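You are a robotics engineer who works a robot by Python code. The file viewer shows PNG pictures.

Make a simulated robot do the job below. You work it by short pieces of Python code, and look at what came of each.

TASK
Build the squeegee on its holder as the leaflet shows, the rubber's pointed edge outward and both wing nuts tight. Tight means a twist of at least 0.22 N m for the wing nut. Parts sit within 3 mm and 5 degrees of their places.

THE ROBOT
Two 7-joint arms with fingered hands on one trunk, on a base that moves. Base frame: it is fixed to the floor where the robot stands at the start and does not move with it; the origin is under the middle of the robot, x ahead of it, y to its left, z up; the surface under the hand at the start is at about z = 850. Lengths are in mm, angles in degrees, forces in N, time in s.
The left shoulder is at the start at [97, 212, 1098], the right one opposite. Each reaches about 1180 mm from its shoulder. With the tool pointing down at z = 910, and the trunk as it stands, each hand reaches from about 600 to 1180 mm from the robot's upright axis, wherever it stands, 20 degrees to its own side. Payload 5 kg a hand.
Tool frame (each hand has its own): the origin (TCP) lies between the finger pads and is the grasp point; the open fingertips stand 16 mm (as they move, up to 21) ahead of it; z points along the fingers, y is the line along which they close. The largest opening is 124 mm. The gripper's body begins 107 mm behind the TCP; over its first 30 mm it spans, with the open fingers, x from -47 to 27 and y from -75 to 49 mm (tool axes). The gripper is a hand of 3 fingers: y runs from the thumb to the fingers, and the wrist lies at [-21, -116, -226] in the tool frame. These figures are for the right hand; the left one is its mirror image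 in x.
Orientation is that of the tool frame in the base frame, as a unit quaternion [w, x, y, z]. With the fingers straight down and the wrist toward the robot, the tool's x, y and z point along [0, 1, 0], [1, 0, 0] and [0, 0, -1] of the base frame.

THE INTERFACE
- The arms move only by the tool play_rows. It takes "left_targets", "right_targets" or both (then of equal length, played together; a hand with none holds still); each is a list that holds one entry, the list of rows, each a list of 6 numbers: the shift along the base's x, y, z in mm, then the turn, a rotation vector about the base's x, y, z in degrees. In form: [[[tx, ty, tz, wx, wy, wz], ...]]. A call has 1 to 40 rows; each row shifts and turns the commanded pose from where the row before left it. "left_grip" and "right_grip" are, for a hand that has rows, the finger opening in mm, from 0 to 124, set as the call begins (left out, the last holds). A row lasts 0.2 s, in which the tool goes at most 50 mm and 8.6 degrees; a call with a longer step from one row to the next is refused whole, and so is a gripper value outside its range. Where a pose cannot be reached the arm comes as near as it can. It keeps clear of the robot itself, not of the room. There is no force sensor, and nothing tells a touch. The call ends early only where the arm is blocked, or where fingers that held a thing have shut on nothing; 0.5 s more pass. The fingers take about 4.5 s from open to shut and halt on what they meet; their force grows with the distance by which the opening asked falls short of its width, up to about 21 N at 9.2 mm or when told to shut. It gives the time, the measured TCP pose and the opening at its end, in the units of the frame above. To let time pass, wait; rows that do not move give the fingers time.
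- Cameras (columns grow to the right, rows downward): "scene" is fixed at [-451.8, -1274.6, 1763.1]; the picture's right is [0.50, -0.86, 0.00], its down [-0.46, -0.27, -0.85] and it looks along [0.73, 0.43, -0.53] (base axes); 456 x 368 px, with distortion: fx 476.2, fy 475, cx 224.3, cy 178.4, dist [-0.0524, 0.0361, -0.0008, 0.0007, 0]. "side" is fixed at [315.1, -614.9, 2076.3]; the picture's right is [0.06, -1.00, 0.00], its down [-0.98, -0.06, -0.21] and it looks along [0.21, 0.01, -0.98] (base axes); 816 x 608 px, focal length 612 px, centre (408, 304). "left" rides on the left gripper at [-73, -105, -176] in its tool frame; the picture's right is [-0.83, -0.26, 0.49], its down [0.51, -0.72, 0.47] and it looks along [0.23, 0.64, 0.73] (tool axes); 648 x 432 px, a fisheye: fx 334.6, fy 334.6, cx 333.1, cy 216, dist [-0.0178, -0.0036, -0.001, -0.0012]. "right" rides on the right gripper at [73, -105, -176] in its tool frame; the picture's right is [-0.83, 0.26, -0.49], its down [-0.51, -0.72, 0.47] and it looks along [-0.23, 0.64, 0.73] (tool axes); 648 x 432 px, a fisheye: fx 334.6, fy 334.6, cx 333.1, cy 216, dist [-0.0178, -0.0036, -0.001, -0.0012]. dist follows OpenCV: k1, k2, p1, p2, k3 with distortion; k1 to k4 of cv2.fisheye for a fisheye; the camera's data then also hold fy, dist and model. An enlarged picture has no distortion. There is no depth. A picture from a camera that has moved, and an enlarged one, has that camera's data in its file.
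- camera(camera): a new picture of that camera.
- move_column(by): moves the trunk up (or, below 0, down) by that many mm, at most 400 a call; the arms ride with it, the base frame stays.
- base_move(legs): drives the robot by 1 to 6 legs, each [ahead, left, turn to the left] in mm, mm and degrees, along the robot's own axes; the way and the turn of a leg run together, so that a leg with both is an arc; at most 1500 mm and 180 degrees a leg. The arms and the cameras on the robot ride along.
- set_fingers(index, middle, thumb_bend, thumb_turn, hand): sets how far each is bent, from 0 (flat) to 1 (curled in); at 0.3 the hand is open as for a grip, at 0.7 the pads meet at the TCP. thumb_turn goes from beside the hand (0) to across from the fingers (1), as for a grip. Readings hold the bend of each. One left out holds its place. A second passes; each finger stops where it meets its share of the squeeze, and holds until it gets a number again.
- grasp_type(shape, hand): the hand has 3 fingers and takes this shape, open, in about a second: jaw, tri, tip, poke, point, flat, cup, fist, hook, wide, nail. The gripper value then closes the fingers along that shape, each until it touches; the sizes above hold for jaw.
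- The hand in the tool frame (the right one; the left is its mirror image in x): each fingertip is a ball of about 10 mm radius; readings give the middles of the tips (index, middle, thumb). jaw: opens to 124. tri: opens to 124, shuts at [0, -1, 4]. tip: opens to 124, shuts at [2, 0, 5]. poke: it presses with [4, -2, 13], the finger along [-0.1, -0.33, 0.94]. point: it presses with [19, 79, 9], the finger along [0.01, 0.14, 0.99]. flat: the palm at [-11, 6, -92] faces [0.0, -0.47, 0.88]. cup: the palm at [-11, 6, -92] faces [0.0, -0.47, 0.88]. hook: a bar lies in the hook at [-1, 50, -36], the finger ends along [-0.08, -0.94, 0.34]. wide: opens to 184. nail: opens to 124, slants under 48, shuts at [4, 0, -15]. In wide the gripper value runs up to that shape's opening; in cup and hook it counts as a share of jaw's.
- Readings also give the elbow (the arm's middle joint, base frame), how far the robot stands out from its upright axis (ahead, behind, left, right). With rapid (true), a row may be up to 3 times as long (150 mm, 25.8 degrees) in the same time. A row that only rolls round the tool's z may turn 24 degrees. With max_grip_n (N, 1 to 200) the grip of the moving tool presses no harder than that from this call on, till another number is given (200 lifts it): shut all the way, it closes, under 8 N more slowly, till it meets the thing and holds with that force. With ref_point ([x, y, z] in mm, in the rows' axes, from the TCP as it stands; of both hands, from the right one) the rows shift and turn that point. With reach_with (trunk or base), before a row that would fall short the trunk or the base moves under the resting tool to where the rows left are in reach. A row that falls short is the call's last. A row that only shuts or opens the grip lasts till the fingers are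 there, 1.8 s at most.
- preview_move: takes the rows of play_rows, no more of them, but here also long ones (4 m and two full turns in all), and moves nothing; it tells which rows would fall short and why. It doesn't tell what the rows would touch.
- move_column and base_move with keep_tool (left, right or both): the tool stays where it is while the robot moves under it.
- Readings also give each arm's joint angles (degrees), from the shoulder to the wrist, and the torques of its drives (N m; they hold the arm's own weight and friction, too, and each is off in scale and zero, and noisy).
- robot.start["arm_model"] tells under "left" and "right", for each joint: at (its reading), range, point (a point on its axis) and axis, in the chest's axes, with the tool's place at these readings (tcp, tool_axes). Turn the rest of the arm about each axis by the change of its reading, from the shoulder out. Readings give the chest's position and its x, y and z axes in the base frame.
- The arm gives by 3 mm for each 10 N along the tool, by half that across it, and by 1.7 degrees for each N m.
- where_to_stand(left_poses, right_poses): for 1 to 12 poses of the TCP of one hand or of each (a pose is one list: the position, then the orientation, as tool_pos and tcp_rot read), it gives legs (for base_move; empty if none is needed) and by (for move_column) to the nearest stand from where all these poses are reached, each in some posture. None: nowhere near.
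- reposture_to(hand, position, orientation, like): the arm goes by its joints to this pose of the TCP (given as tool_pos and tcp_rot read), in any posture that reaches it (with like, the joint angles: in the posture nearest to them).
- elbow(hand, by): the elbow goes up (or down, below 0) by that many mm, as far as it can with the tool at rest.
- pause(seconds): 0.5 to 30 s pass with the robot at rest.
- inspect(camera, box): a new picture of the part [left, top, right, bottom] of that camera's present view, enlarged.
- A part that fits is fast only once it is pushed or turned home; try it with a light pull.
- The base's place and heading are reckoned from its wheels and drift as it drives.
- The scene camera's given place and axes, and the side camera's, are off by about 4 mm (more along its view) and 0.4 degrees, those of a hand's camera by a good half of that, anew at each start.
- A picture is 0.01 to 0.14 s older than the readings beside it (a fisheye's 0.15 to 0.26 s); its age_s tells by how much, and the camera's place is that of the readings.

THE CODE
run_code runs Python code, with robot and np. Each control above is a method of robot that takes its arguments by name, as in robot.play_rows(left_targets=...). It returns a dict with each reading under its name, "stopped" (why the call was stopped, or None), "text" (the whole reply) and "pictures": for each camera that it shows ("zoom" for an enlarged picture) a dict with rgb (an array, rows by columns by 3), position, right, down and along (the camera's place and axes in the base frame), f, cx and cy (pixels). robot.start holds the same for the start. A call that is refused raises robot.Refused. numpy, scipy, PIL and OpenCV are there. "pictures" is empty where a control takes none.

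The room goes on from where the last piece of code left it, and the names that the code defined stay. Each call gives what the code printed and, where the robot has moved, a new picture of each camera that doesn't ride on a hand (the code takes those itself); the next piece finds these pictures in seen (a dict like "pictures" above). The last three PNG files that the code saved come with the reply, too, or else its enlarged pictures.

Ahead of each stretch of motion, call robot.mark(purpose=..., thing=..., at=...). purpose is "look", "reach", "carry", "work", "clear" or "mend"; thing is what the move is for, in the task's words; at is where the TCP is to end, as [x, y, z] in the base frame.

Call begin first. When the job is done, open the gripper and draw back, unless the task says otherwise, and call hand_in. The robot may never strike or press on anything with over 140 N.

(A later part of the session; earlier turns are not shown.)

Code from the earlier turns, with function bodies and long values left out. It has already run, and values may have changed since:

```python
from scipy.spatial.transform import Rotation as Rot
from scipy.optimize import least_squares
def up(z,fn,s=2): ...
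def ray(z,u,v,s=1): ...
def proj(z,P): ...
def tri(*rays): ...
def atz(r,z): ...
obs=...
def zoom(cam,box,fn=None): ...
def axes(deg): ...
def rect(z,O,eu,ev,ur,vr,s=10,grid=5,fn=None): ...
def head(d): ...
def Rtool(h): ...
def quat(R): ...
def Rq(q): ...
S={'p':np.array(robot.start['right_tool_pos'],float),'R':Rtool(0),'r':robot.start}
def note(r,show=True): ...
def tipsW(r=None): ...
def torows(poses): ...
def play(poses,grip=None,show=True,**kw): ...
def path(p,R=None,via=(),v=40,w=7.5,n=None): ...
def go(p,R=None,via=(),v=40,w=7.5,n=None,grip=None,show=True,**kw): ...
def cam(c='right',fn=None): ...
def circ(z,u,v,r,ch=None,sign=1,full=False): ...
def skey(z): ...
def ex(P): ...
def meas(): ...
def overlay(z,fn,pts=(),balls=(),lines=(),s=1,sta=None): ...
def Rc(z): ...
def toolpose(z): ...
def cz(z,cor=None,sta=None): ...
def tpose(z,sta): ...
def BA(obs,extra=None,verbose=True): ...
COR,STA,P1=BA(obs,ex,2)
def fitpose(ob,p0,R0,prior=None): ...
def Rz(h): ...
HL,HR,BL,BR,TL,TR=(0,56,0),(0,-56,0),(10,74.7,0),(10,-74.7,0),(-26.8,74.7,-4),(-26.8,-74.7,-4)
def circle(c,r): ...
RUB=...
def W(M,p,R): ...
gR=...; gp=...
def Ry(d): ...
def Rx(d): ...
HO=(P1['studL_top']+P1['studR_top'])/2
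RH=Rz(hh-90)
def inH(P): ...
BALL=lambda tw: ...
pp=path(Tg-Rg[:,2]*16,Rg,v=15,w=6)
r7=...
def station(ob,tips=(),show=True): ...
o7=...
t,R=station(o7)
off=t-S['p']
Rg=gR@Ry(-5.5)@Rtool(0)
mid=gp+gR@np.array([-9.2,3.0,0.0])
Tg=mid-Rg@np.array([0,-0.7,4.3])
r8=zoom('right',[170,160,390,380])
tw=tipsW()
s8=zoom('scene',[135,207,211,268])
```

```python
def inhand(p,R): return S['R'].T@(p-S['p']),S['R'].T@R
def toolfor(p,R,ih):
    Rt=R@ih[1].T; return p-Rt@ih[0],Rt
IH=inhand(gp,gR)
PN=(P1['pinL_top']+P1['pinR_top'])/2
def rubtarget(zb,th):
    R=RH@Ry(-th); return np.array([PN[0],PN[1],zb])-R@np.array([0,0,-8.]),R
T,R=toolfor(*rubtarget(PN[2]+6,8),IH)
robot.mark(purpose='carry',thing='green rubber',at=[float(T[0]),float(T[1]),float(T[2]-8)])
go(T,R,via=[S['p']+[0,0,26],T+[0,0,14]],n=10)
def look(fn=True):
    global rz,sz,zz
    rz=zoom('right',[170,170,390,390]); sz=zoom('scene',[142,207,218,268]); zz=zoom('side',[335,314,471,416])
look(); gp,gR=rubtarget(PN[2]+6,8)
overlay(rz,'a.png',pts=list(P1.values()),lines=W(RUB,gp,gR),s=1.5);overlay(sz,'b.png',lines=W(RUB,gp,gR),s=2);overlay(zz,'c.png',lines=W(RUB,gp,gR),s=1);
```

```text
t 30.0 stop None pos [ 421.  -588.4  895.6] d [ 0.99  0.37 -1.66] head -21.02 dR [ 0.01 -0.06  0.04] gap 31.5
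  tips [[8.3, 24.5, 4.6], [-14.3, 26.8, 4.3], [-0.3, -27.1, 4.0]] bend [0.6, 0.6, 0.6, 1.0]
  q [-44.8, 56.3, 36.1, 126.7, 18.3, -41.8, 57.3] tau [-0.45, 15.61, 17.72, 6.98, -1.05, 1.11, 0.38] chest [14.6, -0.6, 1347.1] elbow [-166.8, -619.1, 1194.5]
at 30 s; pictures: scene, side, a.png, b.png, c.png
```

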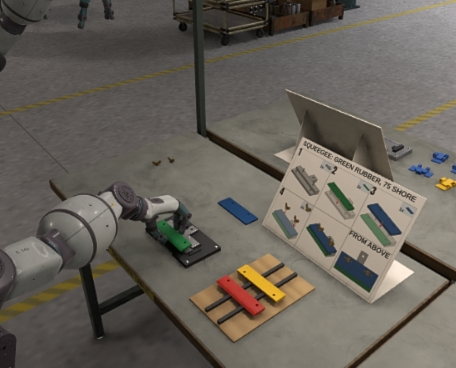

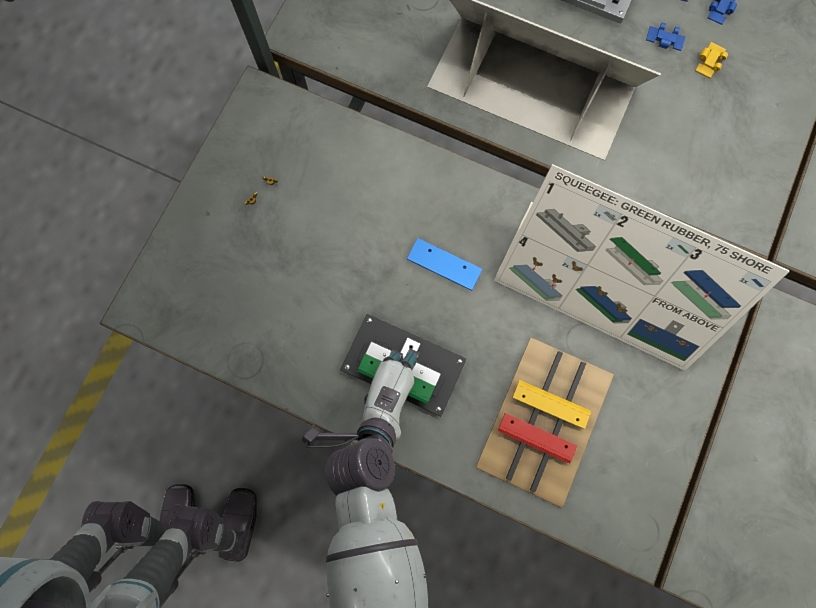

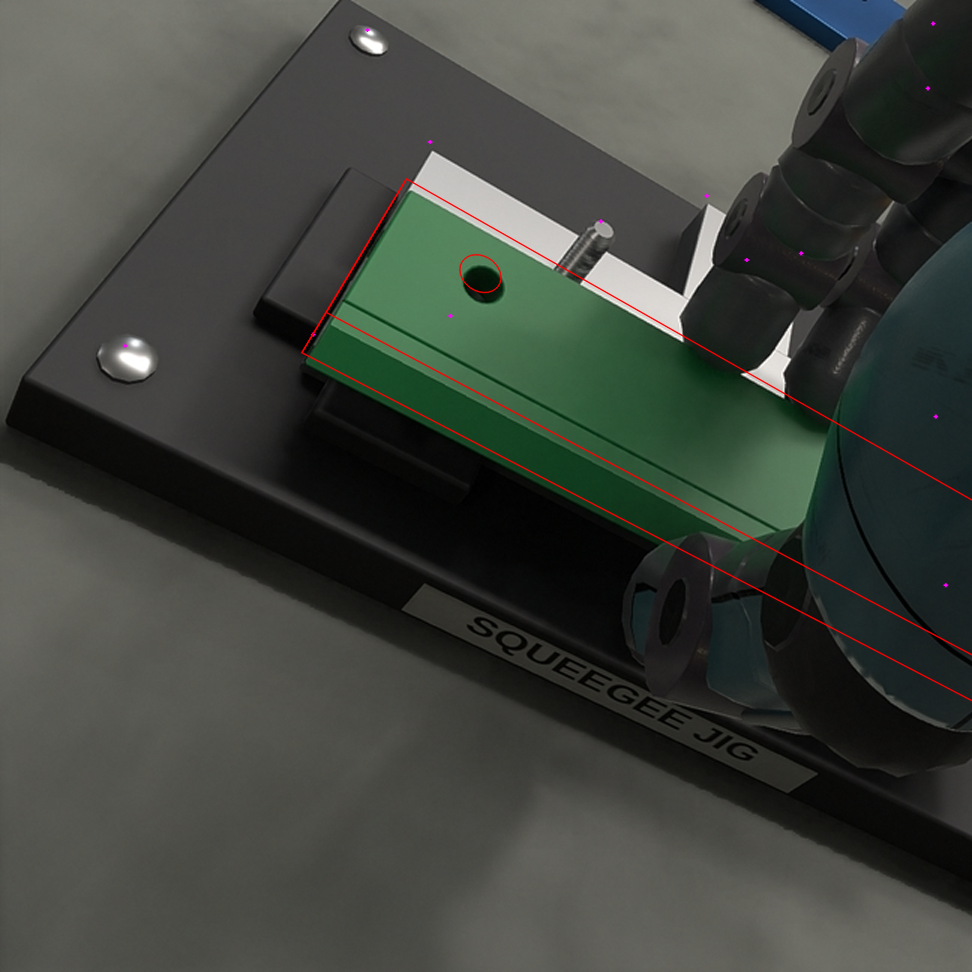

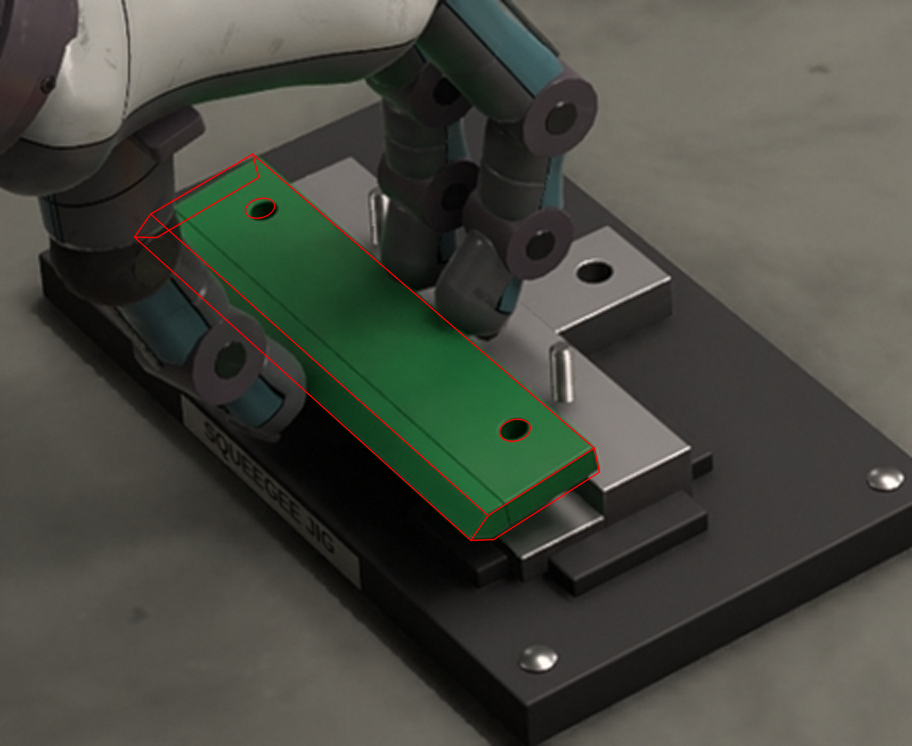

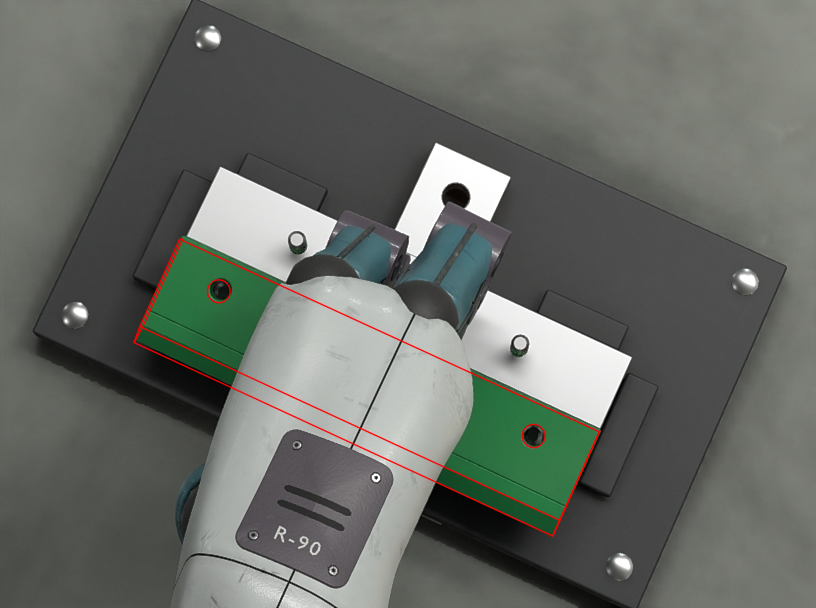

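```python
for k,u,v,r,sg in [('studL_top',297,239.5,6.2,-1),('studR_top',520.5,343,6.2,-1)]:
    c=circ(zz,u,v,r,None,sg,True); print(k,np.array(c),inH(atz(ray(cz(zz),*c[:2]),P1[k][2])),inH(P1[k]))
o=[('studL_top',rz,603,230,1.5),('rivBL',rz,369,39,1.5),('rivFL',rz,129,358,1.5),('bodyBL',rz,432,151,1.5),('tabL',rz,709,204,1.5)]
station(o)
gp,gR=fitpose([(HL,zz,*circ(zz,220,290,11.5,1),1),(HR,zz,*circ(zz,534,436,11.5,1),1),(HL,sz,*circ(sz,130.5,104,6,1),1),(HR,sz,*circ(sz,257,215,6,1),1),(TR,sz,473,540,2),(BR,sz,594,447,2),(HL,rz,*circ(rz,322,189,13,1),1),(BL,rz,409,190,1.5),(TL,rz,305,364,1.5)],gp,gR)
print(Rot.from_matrix(RH.T@gR).as_euler('ZXY',degrees=True)); print(inH(gp+np.array([[0,56,-8],[0,-56,-8]])@gR.T),inH([P1['pinL_top'],P1['pinR_top']]))
```

```text
studL_top [296.83 239.7   12.46  12.68] [[  0.48  39.93 895.85]] [[  0.06  39.93 895.85]]
studR_top [520.24 343.33  12.67  12.85] [[  0.05 -39.86 895.94]] [[ -0.06 -39.93 895.94]]
station [ 1.28  0.89  0.97  0.03 -0.05 -0.01] res [ 0.03  0.17  0.08 -0.13 -0.09 -0.12  0.05  0.07 -0.1  -0.12] 
 true-cmd [ 1.41  0.62 -0.79] [-0.01 -0.   -0.02]
fit res mm [ 0.   -0.04 -0.13  0.02 -0.02 -0.16  0.37  0.05 -0.36  0.06  0.15 -0.1  -0.1  -0.05  0.13  0.09 -0.02  0.17]
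[-0.41 -0.65 -8.96]
[[-22.85  55.74 884.42]
 [-23.65 -56.25 885.69]] [[-23.92  55.82 879.43]
 [-23.92 -55.82 879.47]]
at 30 s; pictures: none, as the robot has not moved
```

```python
HP=dict(P1)  # holder points as they stand now
for k in ['studL_top','studR_top','pinL_top','pinR_top','bodyBL','bodyBR','bodyFL','bodyFR','tabL','tabR','tabhole']:
    q=inH(P1[k])[0]; q2=Rz(-0.22)@q+[0.26,0,0]; HP[k]=HO*[1,1,0]+RH@q2
RH2=RH@Rz(-0.22); PN=(HP['pinL_top']+HP['pinR_top'])/2
def rubtarget(zb,th):
    R=RH2@Ry(-th); return np.array([PN[0],PN[1],zb])-R@np.array([0,0,-8.]),R
IH=inhand(gp,gR)
T1,R1=toolfor(*rubtarget(PN[2]+3,11),IH); T2,R2=toolfor(*rubtarget(PN[2]-2.4,11),IH)
play([(T1,R1),((T1+T2)/2,R1),(T2*.85+T1*.15,R1),(T2,R2)])
look(); gp,gR=rubtarget(PN[2]-2.4,11)
overlay(sz,'b.png',lines=W(RUB,gp,gR),s=2);overlay(zz,'c.png',lines=W(RUB,gp,gR)[:5],s=1.6);
```

```text
t 30.9 stop None pos [ 419.3 -589.   888.9] d [ 0.02 -0.7   0.05] head -20.90 dR [-0.14 -0.19  0.11] gap 31.5
  tips [[8.7, 25.6, 4.5], [-14.3, 26.8, 4.3], [-0.3, -27.1, 4.0]] bend [0.6, 0.6, 0.6, 1.0]
  q [-43.4, 53.9, 34.4, 126.3, 15.1, -39.2, 57.3] tau [-1.48, 15.85, 15.07, 6.96, -0.74, 0.87, 0.29] chest [14.7, -0.6, 1347.2] elbow [-176.2, -610.2, 1178.7]
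at 31 s; pictures: scene, side, b.png, c.png
```

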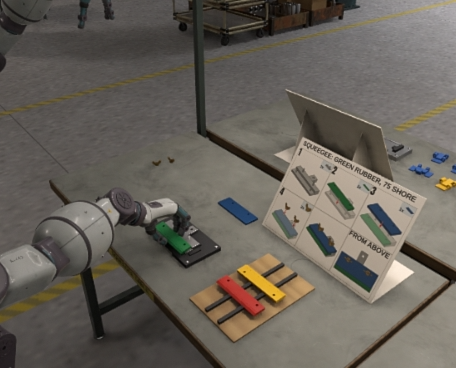

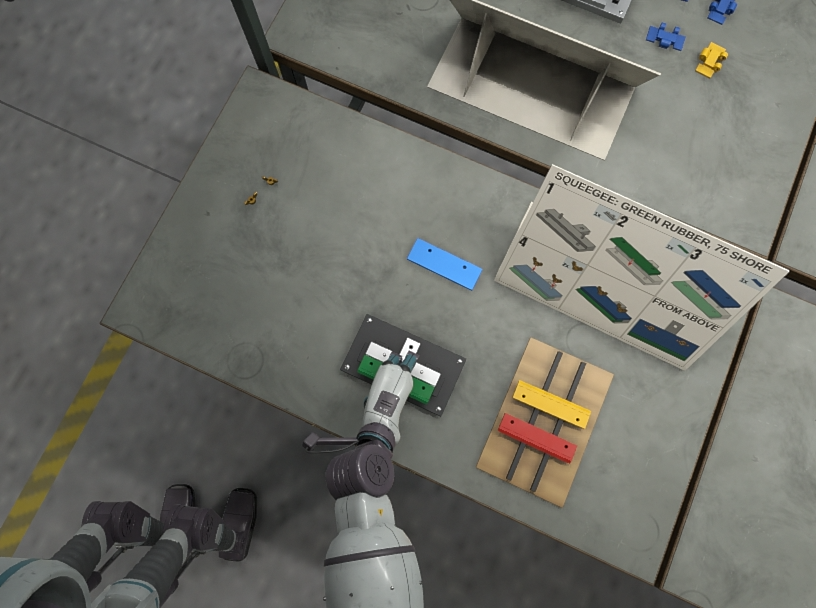

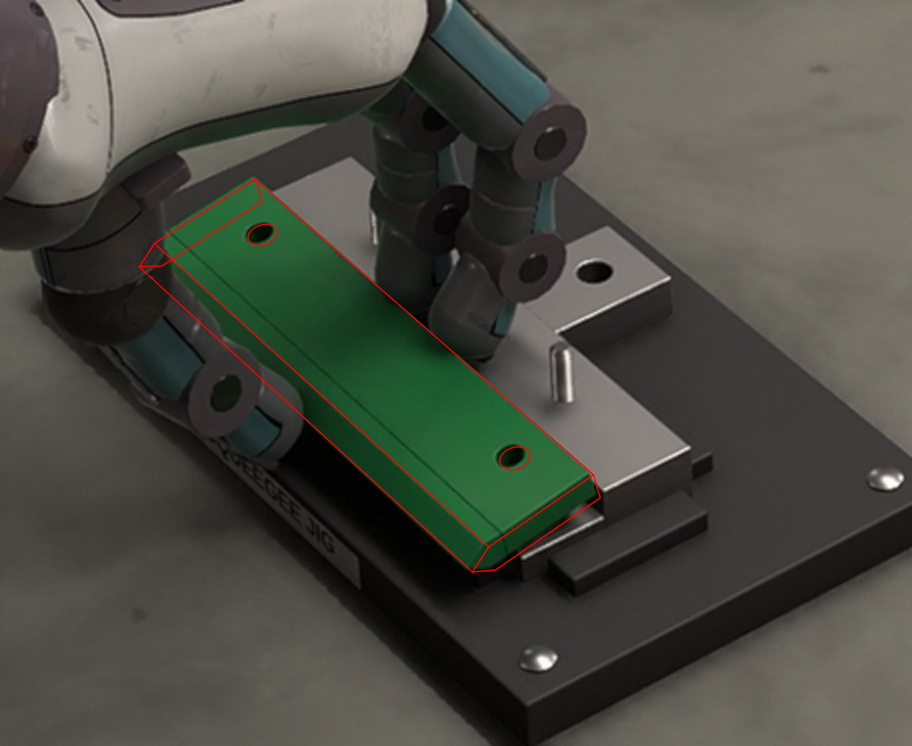

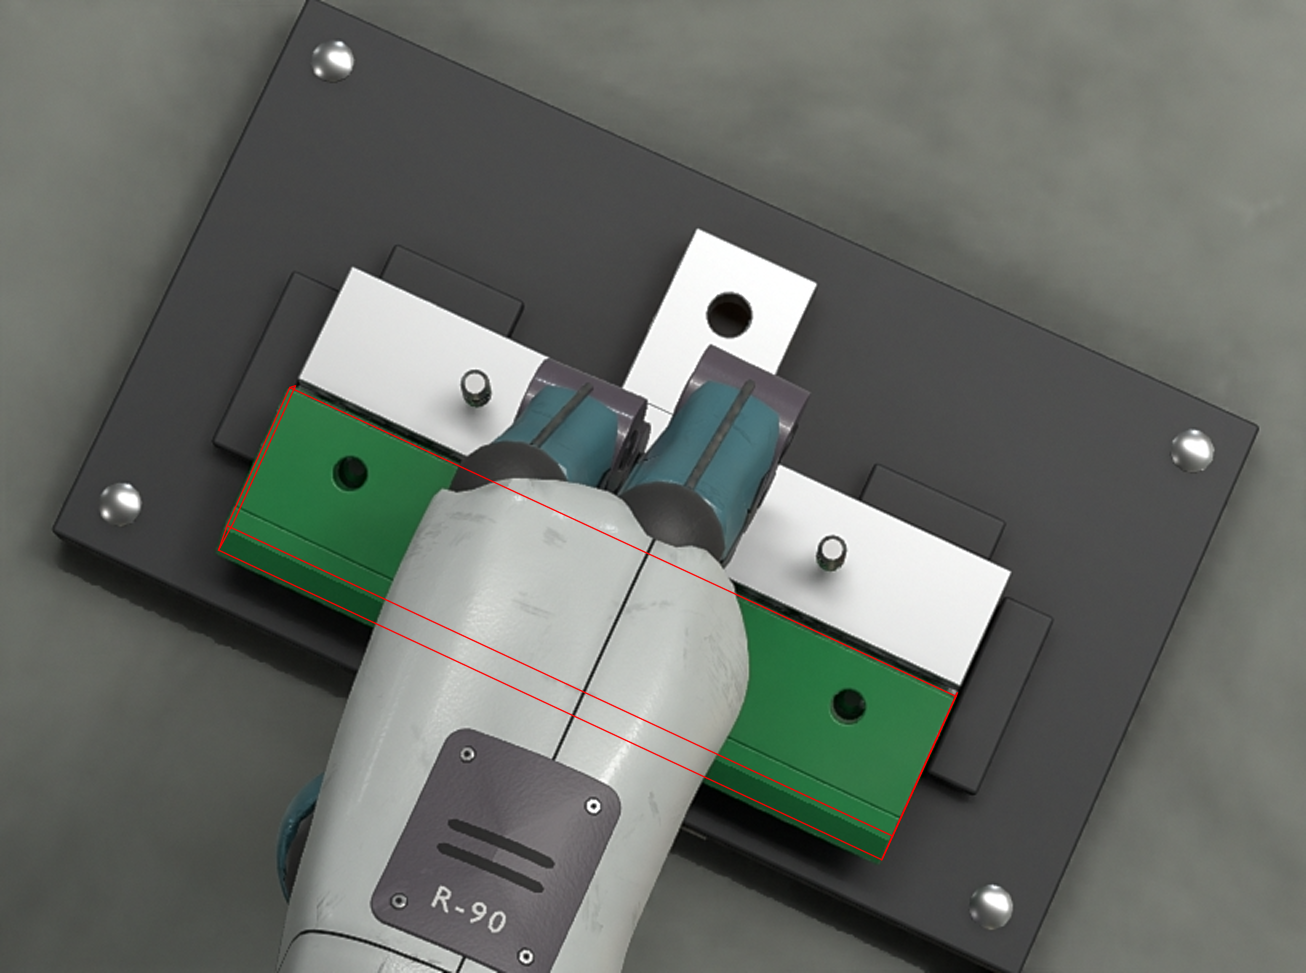

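```python
robot.mark(purpose='clear',thing='green rubber',at=[float(v) for v in S['p']+[0,0,10]])
play([(S['p'],S['R'])]*3+[(S['p']+[0,0,3],S['R']),(S['p']+[0,0,10],S['R'])],grip=50)
look(); gp,gR=rubtarget(872.8,0)
overlay(sz,'b.png',lines=W(RUB,gp,gR),s=2);overlay(zz,'c.png',s=1.6);overlay(rz,'a.png',s=1.5);
```

```text
t 33.4 stop None pos [ 419.  -587.9  899.1] d [-0.28  0.4   0.25] head -20.96 dR [-0.19 -0.09  0.03] gap 49.5
  tips [[9.2, 35.4, 4.8], [-15.3, 34.9, 4.6], [-0.1, -35.7, 4.0]] bend [0.53, 0.54, 0.54, 1.0]
  q [-44.3, 54.1, 36.1, 127.1, 16.4, -39.9, 56.9] tau [-0.97, 15.21, 17.26, 7.8, -0.63, 1.03, 0.15] chest [14.3, -0.5, 1347.2] elbow [-178.3, -611.3, 1183.6]
at 33 s; pictures: scene, side, b.png, c.png, a.png
```

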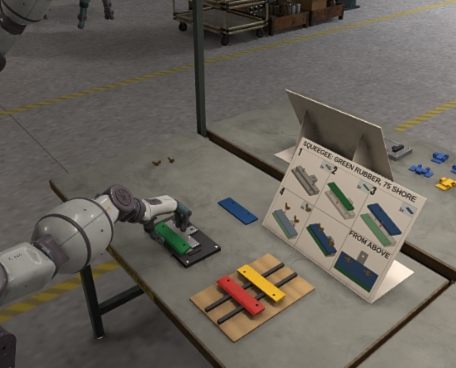

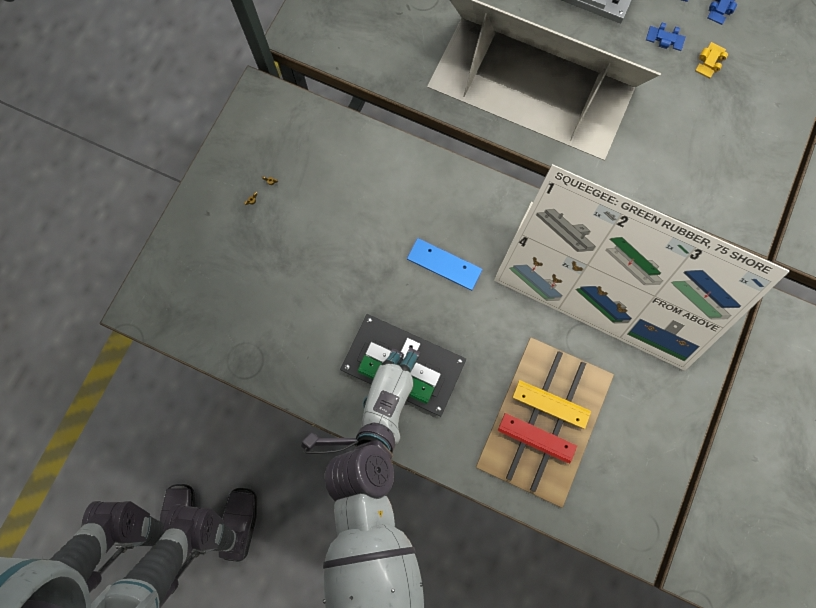

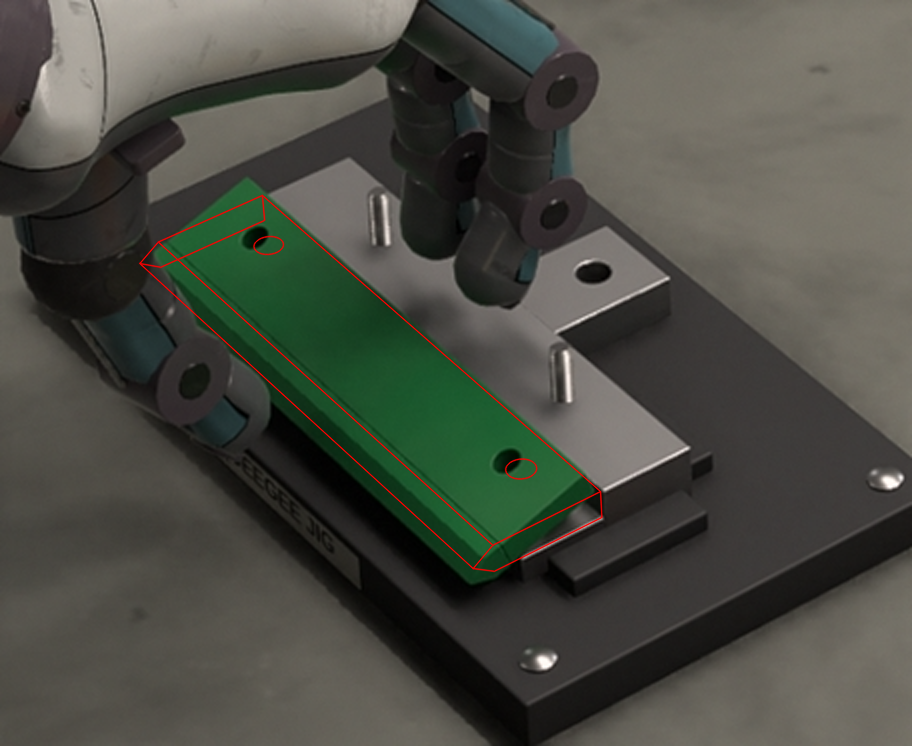

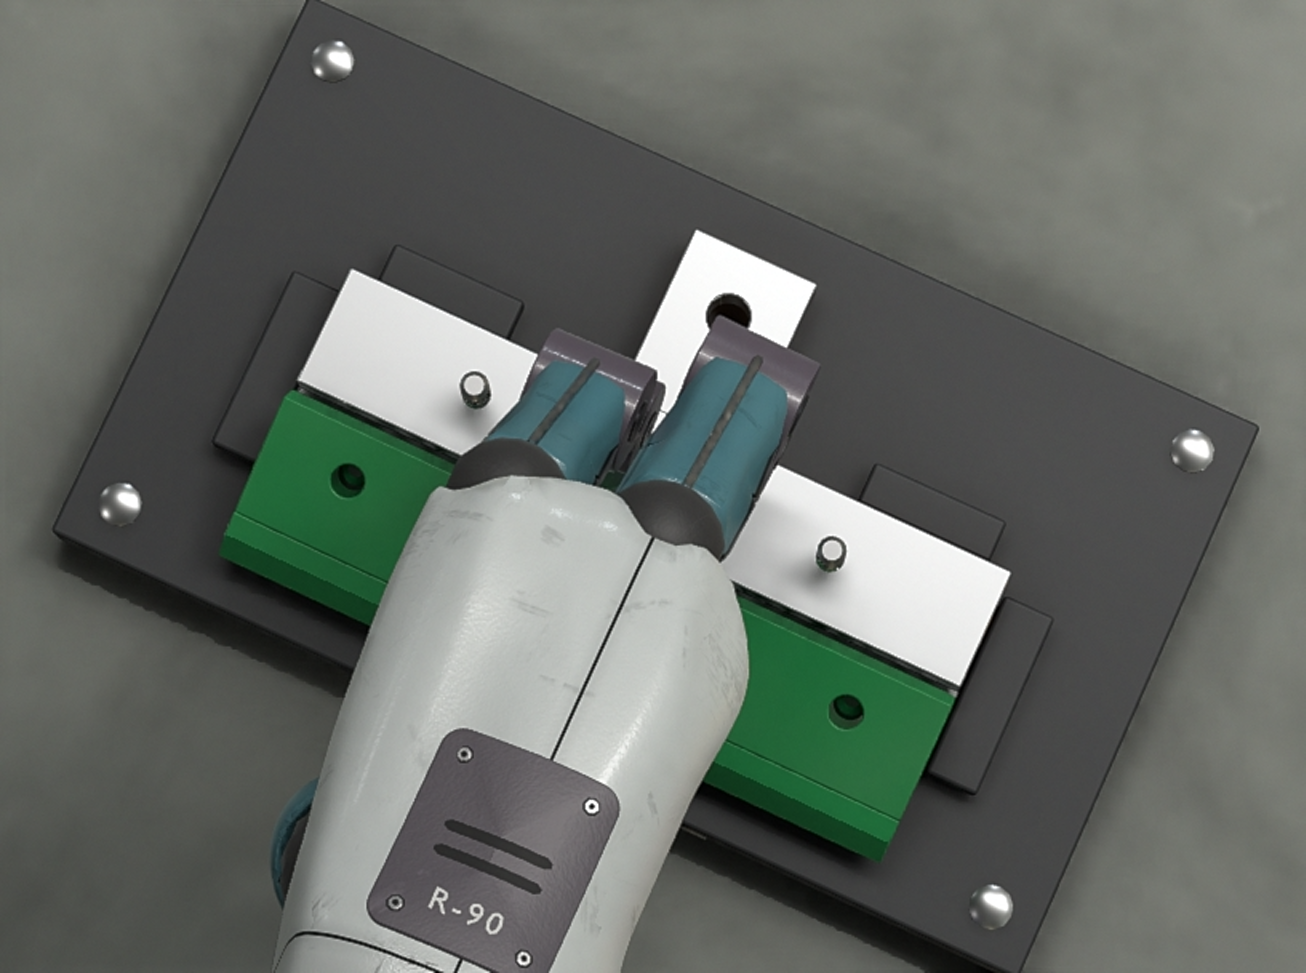

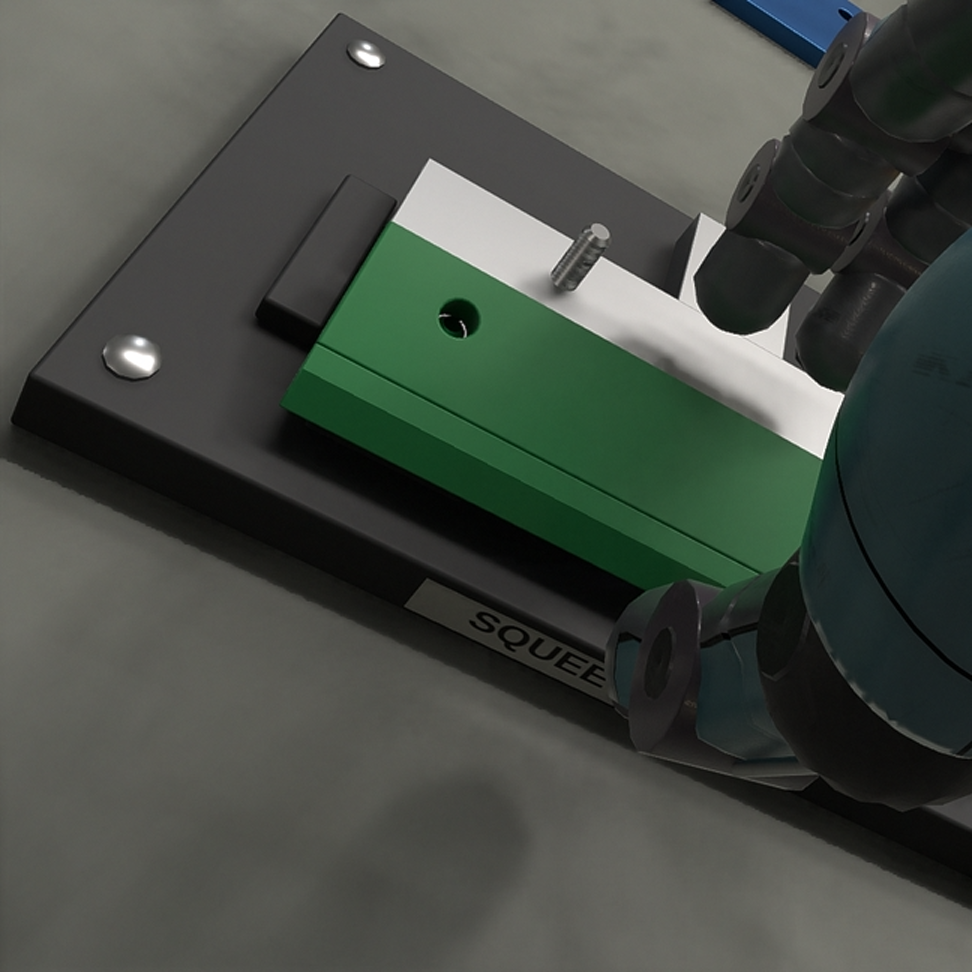

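```python
gp,gR=fitpose([(HL,zz,347,480,1.6),(HR,zz,846,711,1.6),(HL,sz,256,237,2),(HR,sz,507,461,2),(TR,sz,473,584,2),(BR,sz,587,476,2),(BL,sz,248,177,2),(TR,zz,882,862,1.6),(TL,zz,220,553,1.6)],gp,gR)
print(Rot.from_matrix(RH.T@gR).as_euler('ZXY',degrees=True)); print(inH(gp+np.array([[0,56,-8],[0,-56,-8],[10,0,0],[3,0,0]])@gR.T))
tl=np.array([-3.0,35.1,4.7])
print(inH(S['p']+S['R']@tl+[.8,.3,-.3]))
def Hpt(a,b,z): return HO*[1,1,0]+RH@np.array([a,b,z])
Rp=RH@Ry(-10)@Rtool(0)
def tipto(a,z,R): return (Hpt(a,0,z)-R@tl-[.8,.3,-.3],R)
robot.mark(purpose='work',thing='green rubber',at=[float(v) for v in tipto(-20,888.5,Rp)[0]])
play([tipto(-12,901,RH@Ry(-14)@Rtool(0)),tipto(-21,900,RH@Ry(-11)@Rtool(0)),tipto(-23.5,896,Rp),tipto(-23,893,Rp),tipto(-22,891,Rp),tipto(-21,889.3,Rp),tipto(-20.7,888.3,Rp)])
look(); gp,gR=rubtarget(872.8,0)
overlay(sz,'b.png',lines=W(RUB,gp,gR),s=2);overlay(zz,'c.png',s=1.6);
```

```text
fit res mm [ 0.26 -0.23  0.37 -0.02  0.01 -0.01  0.43  0.17 -0.16  0.15 -0.27 -0.32 -0.24  0.05 -0.26  0.01 -0.18  0.08]
[ -0.19   0.17 -19.27]
[[-24.25  56.06 877.63]
 [-24.63 -55.94 877.3 ]
 [-17.64   0.01 888.32]
 [-24.25   0.04 886.01]]
[[  0.12  -0.1  903.4 ]]
t 35.2 stop None pos [ 399.8 -580.1  888.3] d [0.16 0.45 1.17] head -20.89 dR [-0.01 -0.64  0.21] gap 49.4
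  tips [[8.3, 34.2, 4.6], [-15.6, 34.0, 4.0], [-0.1, -35.7, 4.0]] bend [0.54, 0.55, 0.54, 1.0]
  q [-48.3, 56.4, 38.0, 128.0, 20.9, -42.3, 56.6] tau [-3.46, 12.91, 13.29, 3.92, -0.48, 0.32, 0.25] chest [14.9, 0.8, 1346.4] elbow [-171.1, -623.3, 1209.7]
at 35 s; pictures: scene, side, b.png, c.png
```

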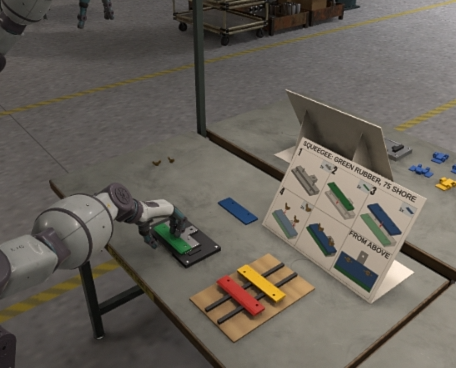

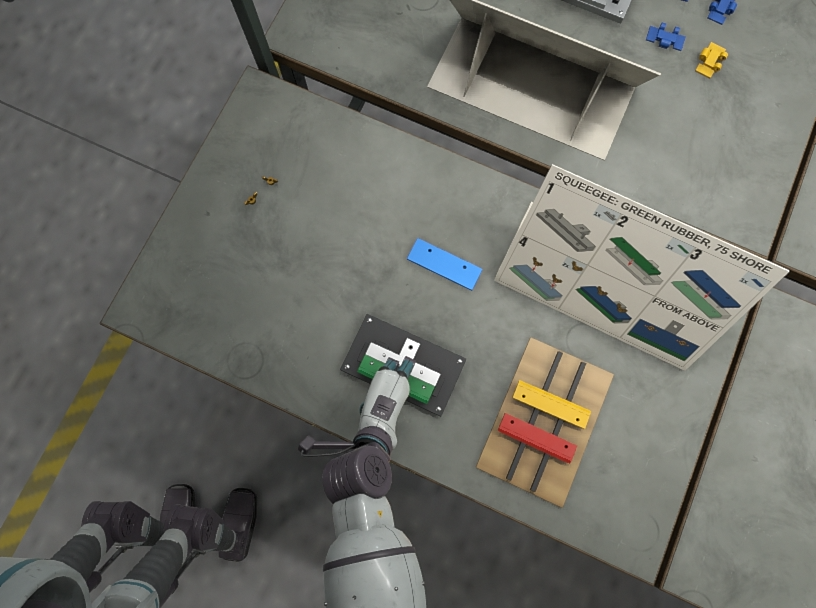

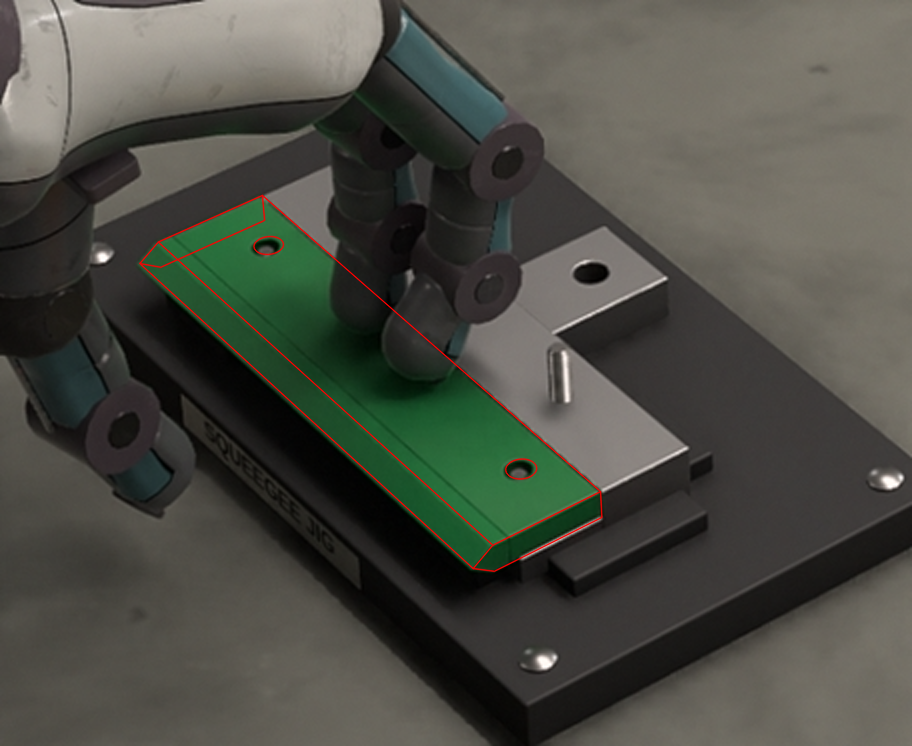

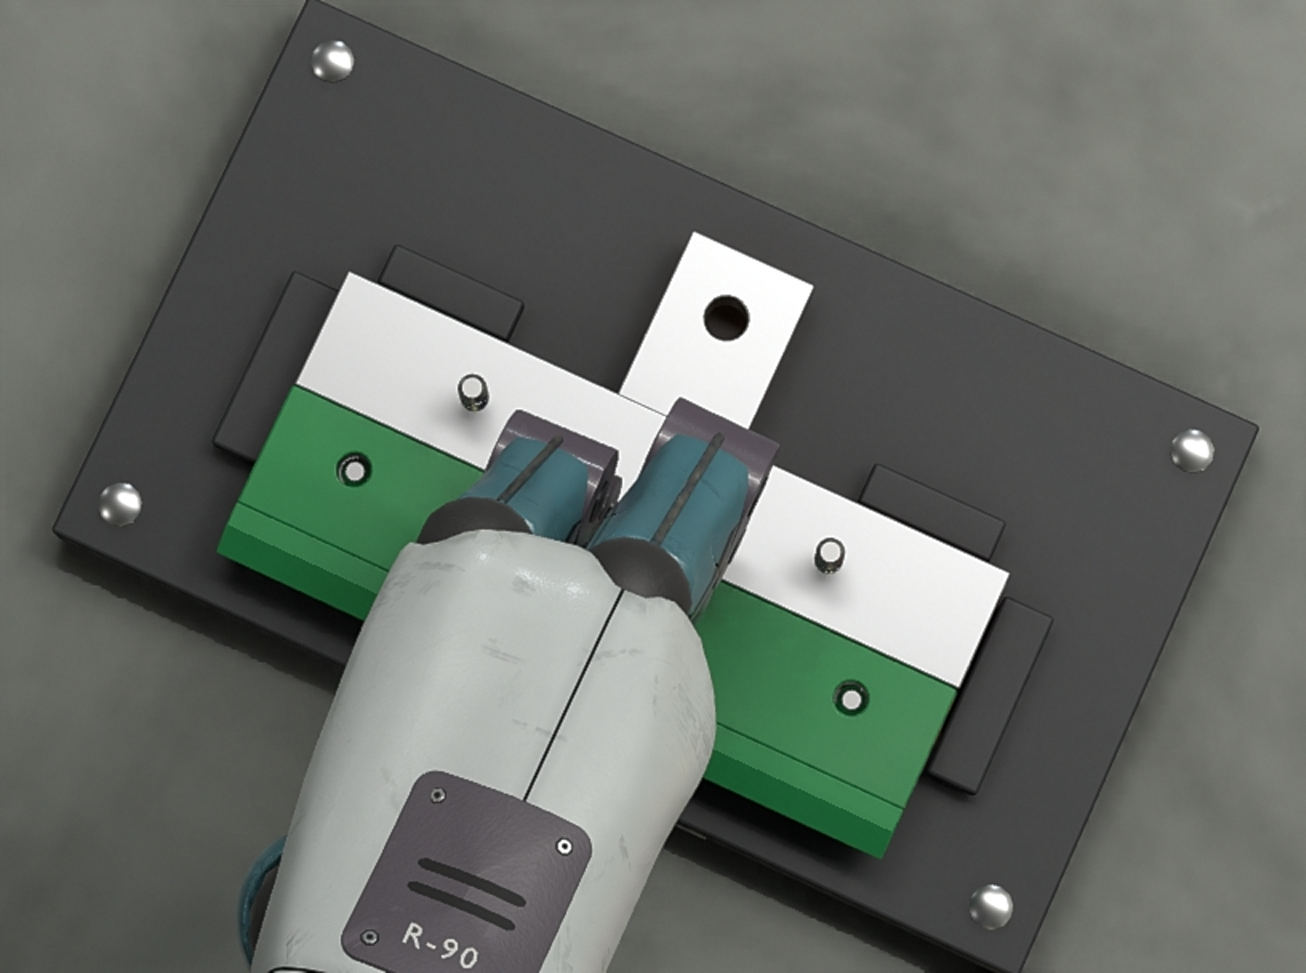

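```python
PO=(P1['pholeL']+P1['pholeR'])/2; ph=head(P1['pholeL']-P1['pholeR'])-90; pa,pb=axes(ph); pR=Rz(ph); pp0=PO.copy(); pp0[2]=858.7
PLT=[np.array([(12.5,-74.7,z),(12.5,74.7,z),(-37.2,74.7,z),(-37.2,-74.7,z),(12.5,-74.7,z)]) for z in (0,-8)]+[circle((0,40,0),4),circle((0,-40,0),4)]
Tg=PO-11.7*pa+2.5*pb; Tg[2]=865.4
robot.mark(purpose='reach',thing='blue plate',at=[float(v) for v in Tg])
go(Tg+[0,0,16],Rtool(ph),via=[S['p']+[0,0,75],Tg+[0,0,85]],v=40,grip=64)
tw=tipsW()
rz=zoom('right',[170,160,400,390]); sz=zoom('scene',[200,175,276,236]); zz=zoom('side',[380,215,516,317])
overlay(rz,'a.png',lines=W(PLT,pp0,pR),balls=BALL(tw),s=1.5);overlay(sz,'b.png',lines=W(PLT,pp0,pR),balls=BALL(tw),s=2);overlay(zz,'c.png',lines=W(PLT,pp0,pR));
```

```text
t 37.9 stop None pos [ 667.4 -674.3  880.7] d [ 0.32 -1.03 -0.7 ] head -22.75 dR [ 0.13 -0.19  0.28] gap 63.9
  tips [[8.1, 41.1, 4.7], [-16.7, 42.2, 4.9], [-0.5, -43.0, 4.5]] bend [0.49, 0.49, 0.49, 1.0]
  q [-53.2, 108.6, 29.4, 86.7, 55.8, -25.0, 67.9] tau [25.26, 14.02, 17.95, -3.67, -0.41, 0.65, 0.43] chest [13.7, -0.9, 1347.4] elbow [201.7, -659.5, 1379.7]
at 38 s; pictures: scene, side, a.png, b.png, c.png
```

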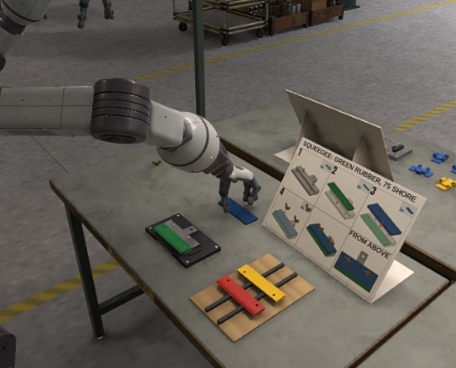

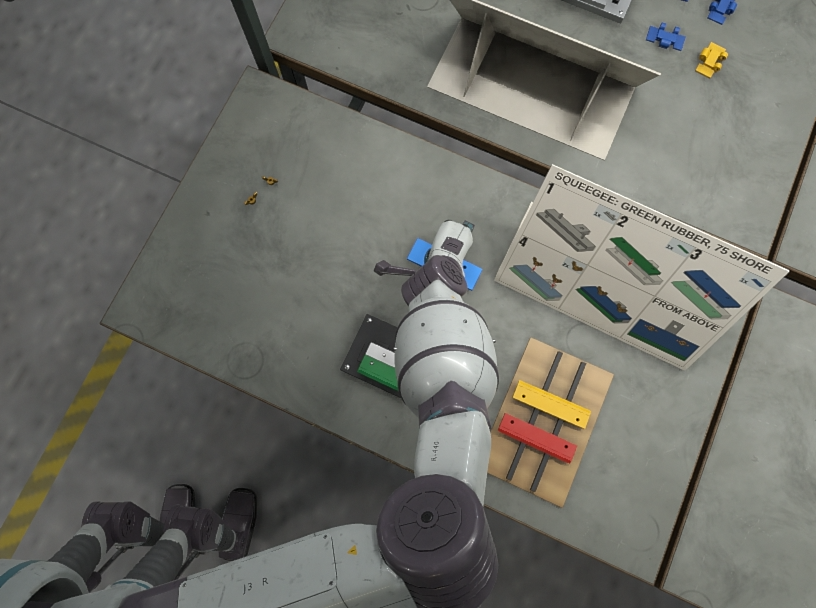

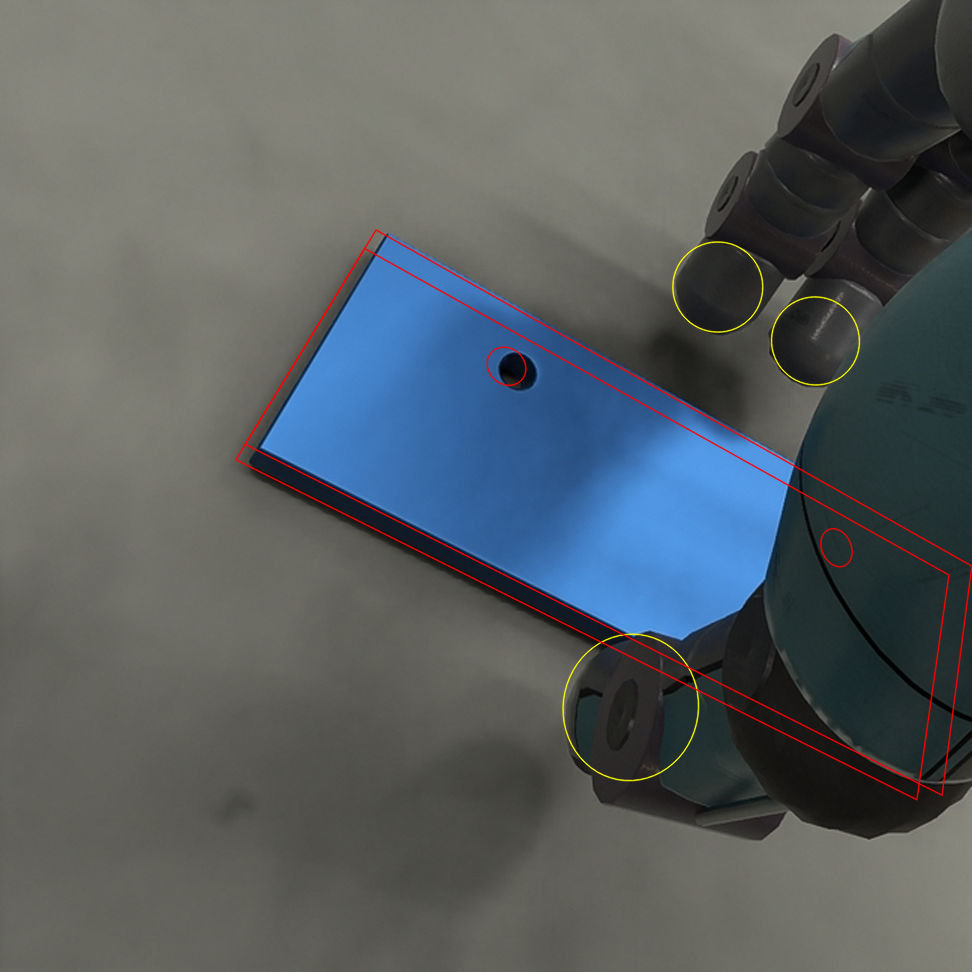

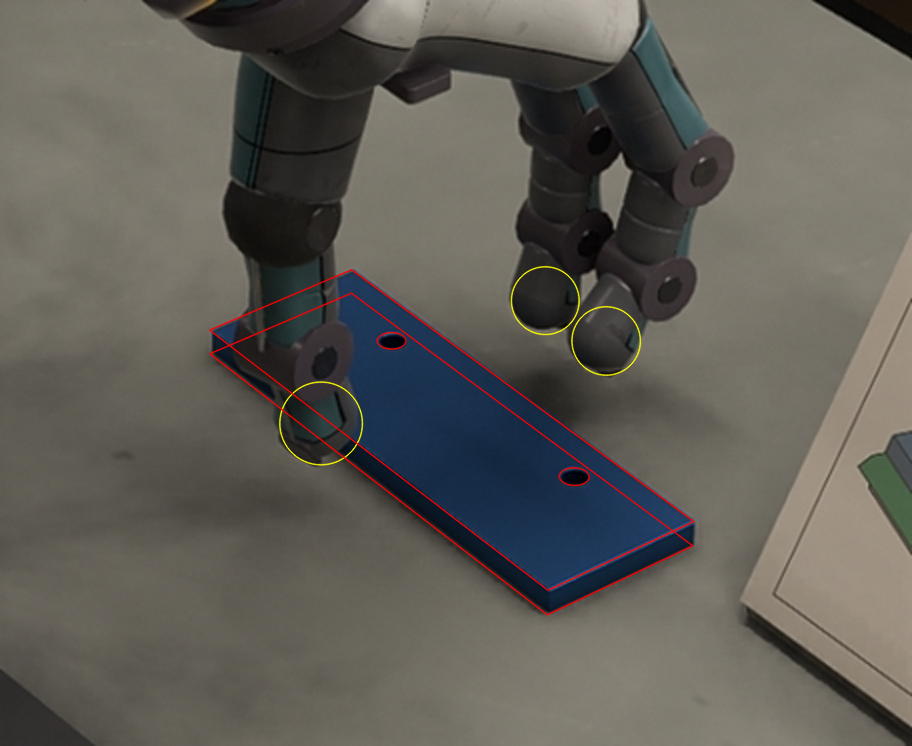

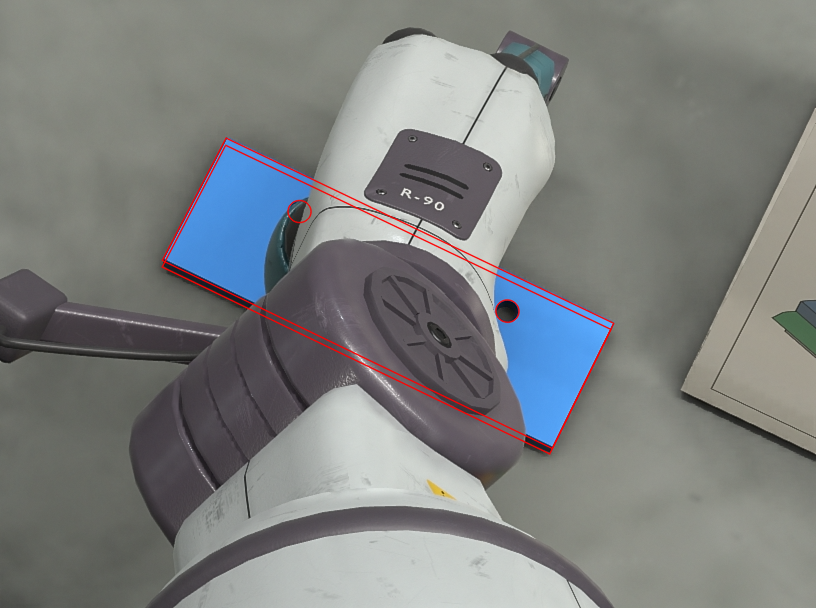

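```python
o=[('pholeL',rz,518,371,1.5),('pBL',rz,388,234,1.5),('pFL',rz,260,449,1.5)]
t,R=station(o); off=t-S['p']
for x in o: obs[x[0]].append(x[1:])
go(Tg-off*[.7,.7,.5],n=4,grip=58)
play([(S['p'],S['R'])]*3,grip=35,max_grip_n=12)
print((tipsW()-pp0)@pR)
IH=inhand(pp0,pR)
robot.mark(purpose='carry',thing='blue plate',at=[float(v) for v in Hpt(-12,2.5,895.5)])
play([(S['p']+[0,0,z],S['R']) for z in (3,10,18)])
tw=tipsW(); pq=pp0+[0,0,18]
rz=zoom('right',[170,160,400,390]); sz=zoom('scene',[200,175,276,236]); zz=zoom('side',[380,215,516,317])
overlay(rz,'a.png',lines=W(PLT,pq,pR),balls=BALL(tw),s=1.5);overlay(sz,'b.png',lines=W(PLT,pq,pR),balls=BALL(tw),s=2);overlay(zz,'c.png',lines=W(PLT,pq,pR));
```

```text
station [ 0.94  1.89 -0.48  0.01  0.01 -0.  ] res [-0.08 -0.   -0.08  0.08  0.01 -0.15] 
 true-cmd [-0.29  1.34 -0.14] [ 0.11 -0.01  0.21]
t 39.1 stop None pos [ 668.6 -674.5  866.1] d [ 1.31 -0.29  0.63] head -22.75 dR [ 0.13 -0.19  0.28] gap 57.7
  tips [[7.7, 38.0, 4.6], [-15.3, 39.2, 5.8], [0.3, -38.7, 3.6]] bend [0.51, 0.51, 0.51, 1.0]
  q [-54.2, 110.9, 26.8, 85.4, 53.4, -22.2, 72.8] tau [22.54, 12.91, 13.76, -3.36, -0.28, 0.33, 0.17] chest [12.6, 0.1, 1349.3] elbow [217.1, -652.9, 1381.7]
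t 40.2 stop None pos [ 668.3 -674.2  866. ] d [1.01 0.01 0.53] head -22.75 dR [ 0.13 -0.19  0.28] gap 46.1
  tips [[8.0, 30.5, 4.6], [-15.0, 32.5, 3.7], [0.2, -33.9, 3.2]] bend [0.56, 0.56, 0.55, 1.0]
  q [-54.1, 110.9, 26.7, 85.4, 53.6, -22.3, 72.7] tau [23.98, 11.23, 14.72, -4.36, -0.35, 0.31, 0.28] chest [12.7, 0.2, 1349.2] elbow [217.1, -652.9, 1381.7]
[[ 20.25  10.29   2.79]
 [ 22.37 -12.7    3.62]
 [-44.11   2.17   4.03]]
STOPPED time: 41.4
left_tool_pos: [785.6, -45.2, 1369.0]
left_tcp_rot: [0.001, 0.707, 0.707, 0.0]
left_finger_gap: 123.4
left_shape: jaw
left_bend: [0.3, 0.3, 0.3, 0.97]
left_fingertips: [[-9.5, 70.8, 3.2], [16.1, 70.9, 5.3], [0.0, -72.5, 2.1]]
left_joint angles: [93.0, 5.6, -37.6, 86.0, 30.5, -114.9, 41.4]
left_joint torques: [41.21, -1.31, 10.05, 8.16, -0.53, 0.85, -0.06]
left_elbow: [510.8, 236.2, 1271.8]
right_tool_pos: [667.6, -673.5, 882.0]
right_tcp_rot: [0.001, 0.833, 0.554, 0.001]
right_finger_
t 41.4 stop stopped in row 3 (right hand): the held thing left the tool; the commanded pose is now the measured one pos [ 667.6 -673.5  882. ] d [ 0.31  0.71 -1.47] head -22.75 dR [-0.03 -0.16  0.28] gap 33.5
  tips [[7.6, 24.5, 5.1], [-15.0, 26.8, 3.9], [0.3, -27.1, 4.0]] bend [0.6, 0.59, 0.59, 1.0]
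  q [-50.9, 110.0, 25.4, 86.7, 55.3, -23.6, 70.1] tau [25.37, 15.07, 14.96, -3.31, -0.15, 0.55, 0.13] chest [13.9, 0.6, 1348.3] elbow [207.1, -656.1, 1388.4]
at 41 s; pictures: scene, side, a.png, b.png, c.png
```

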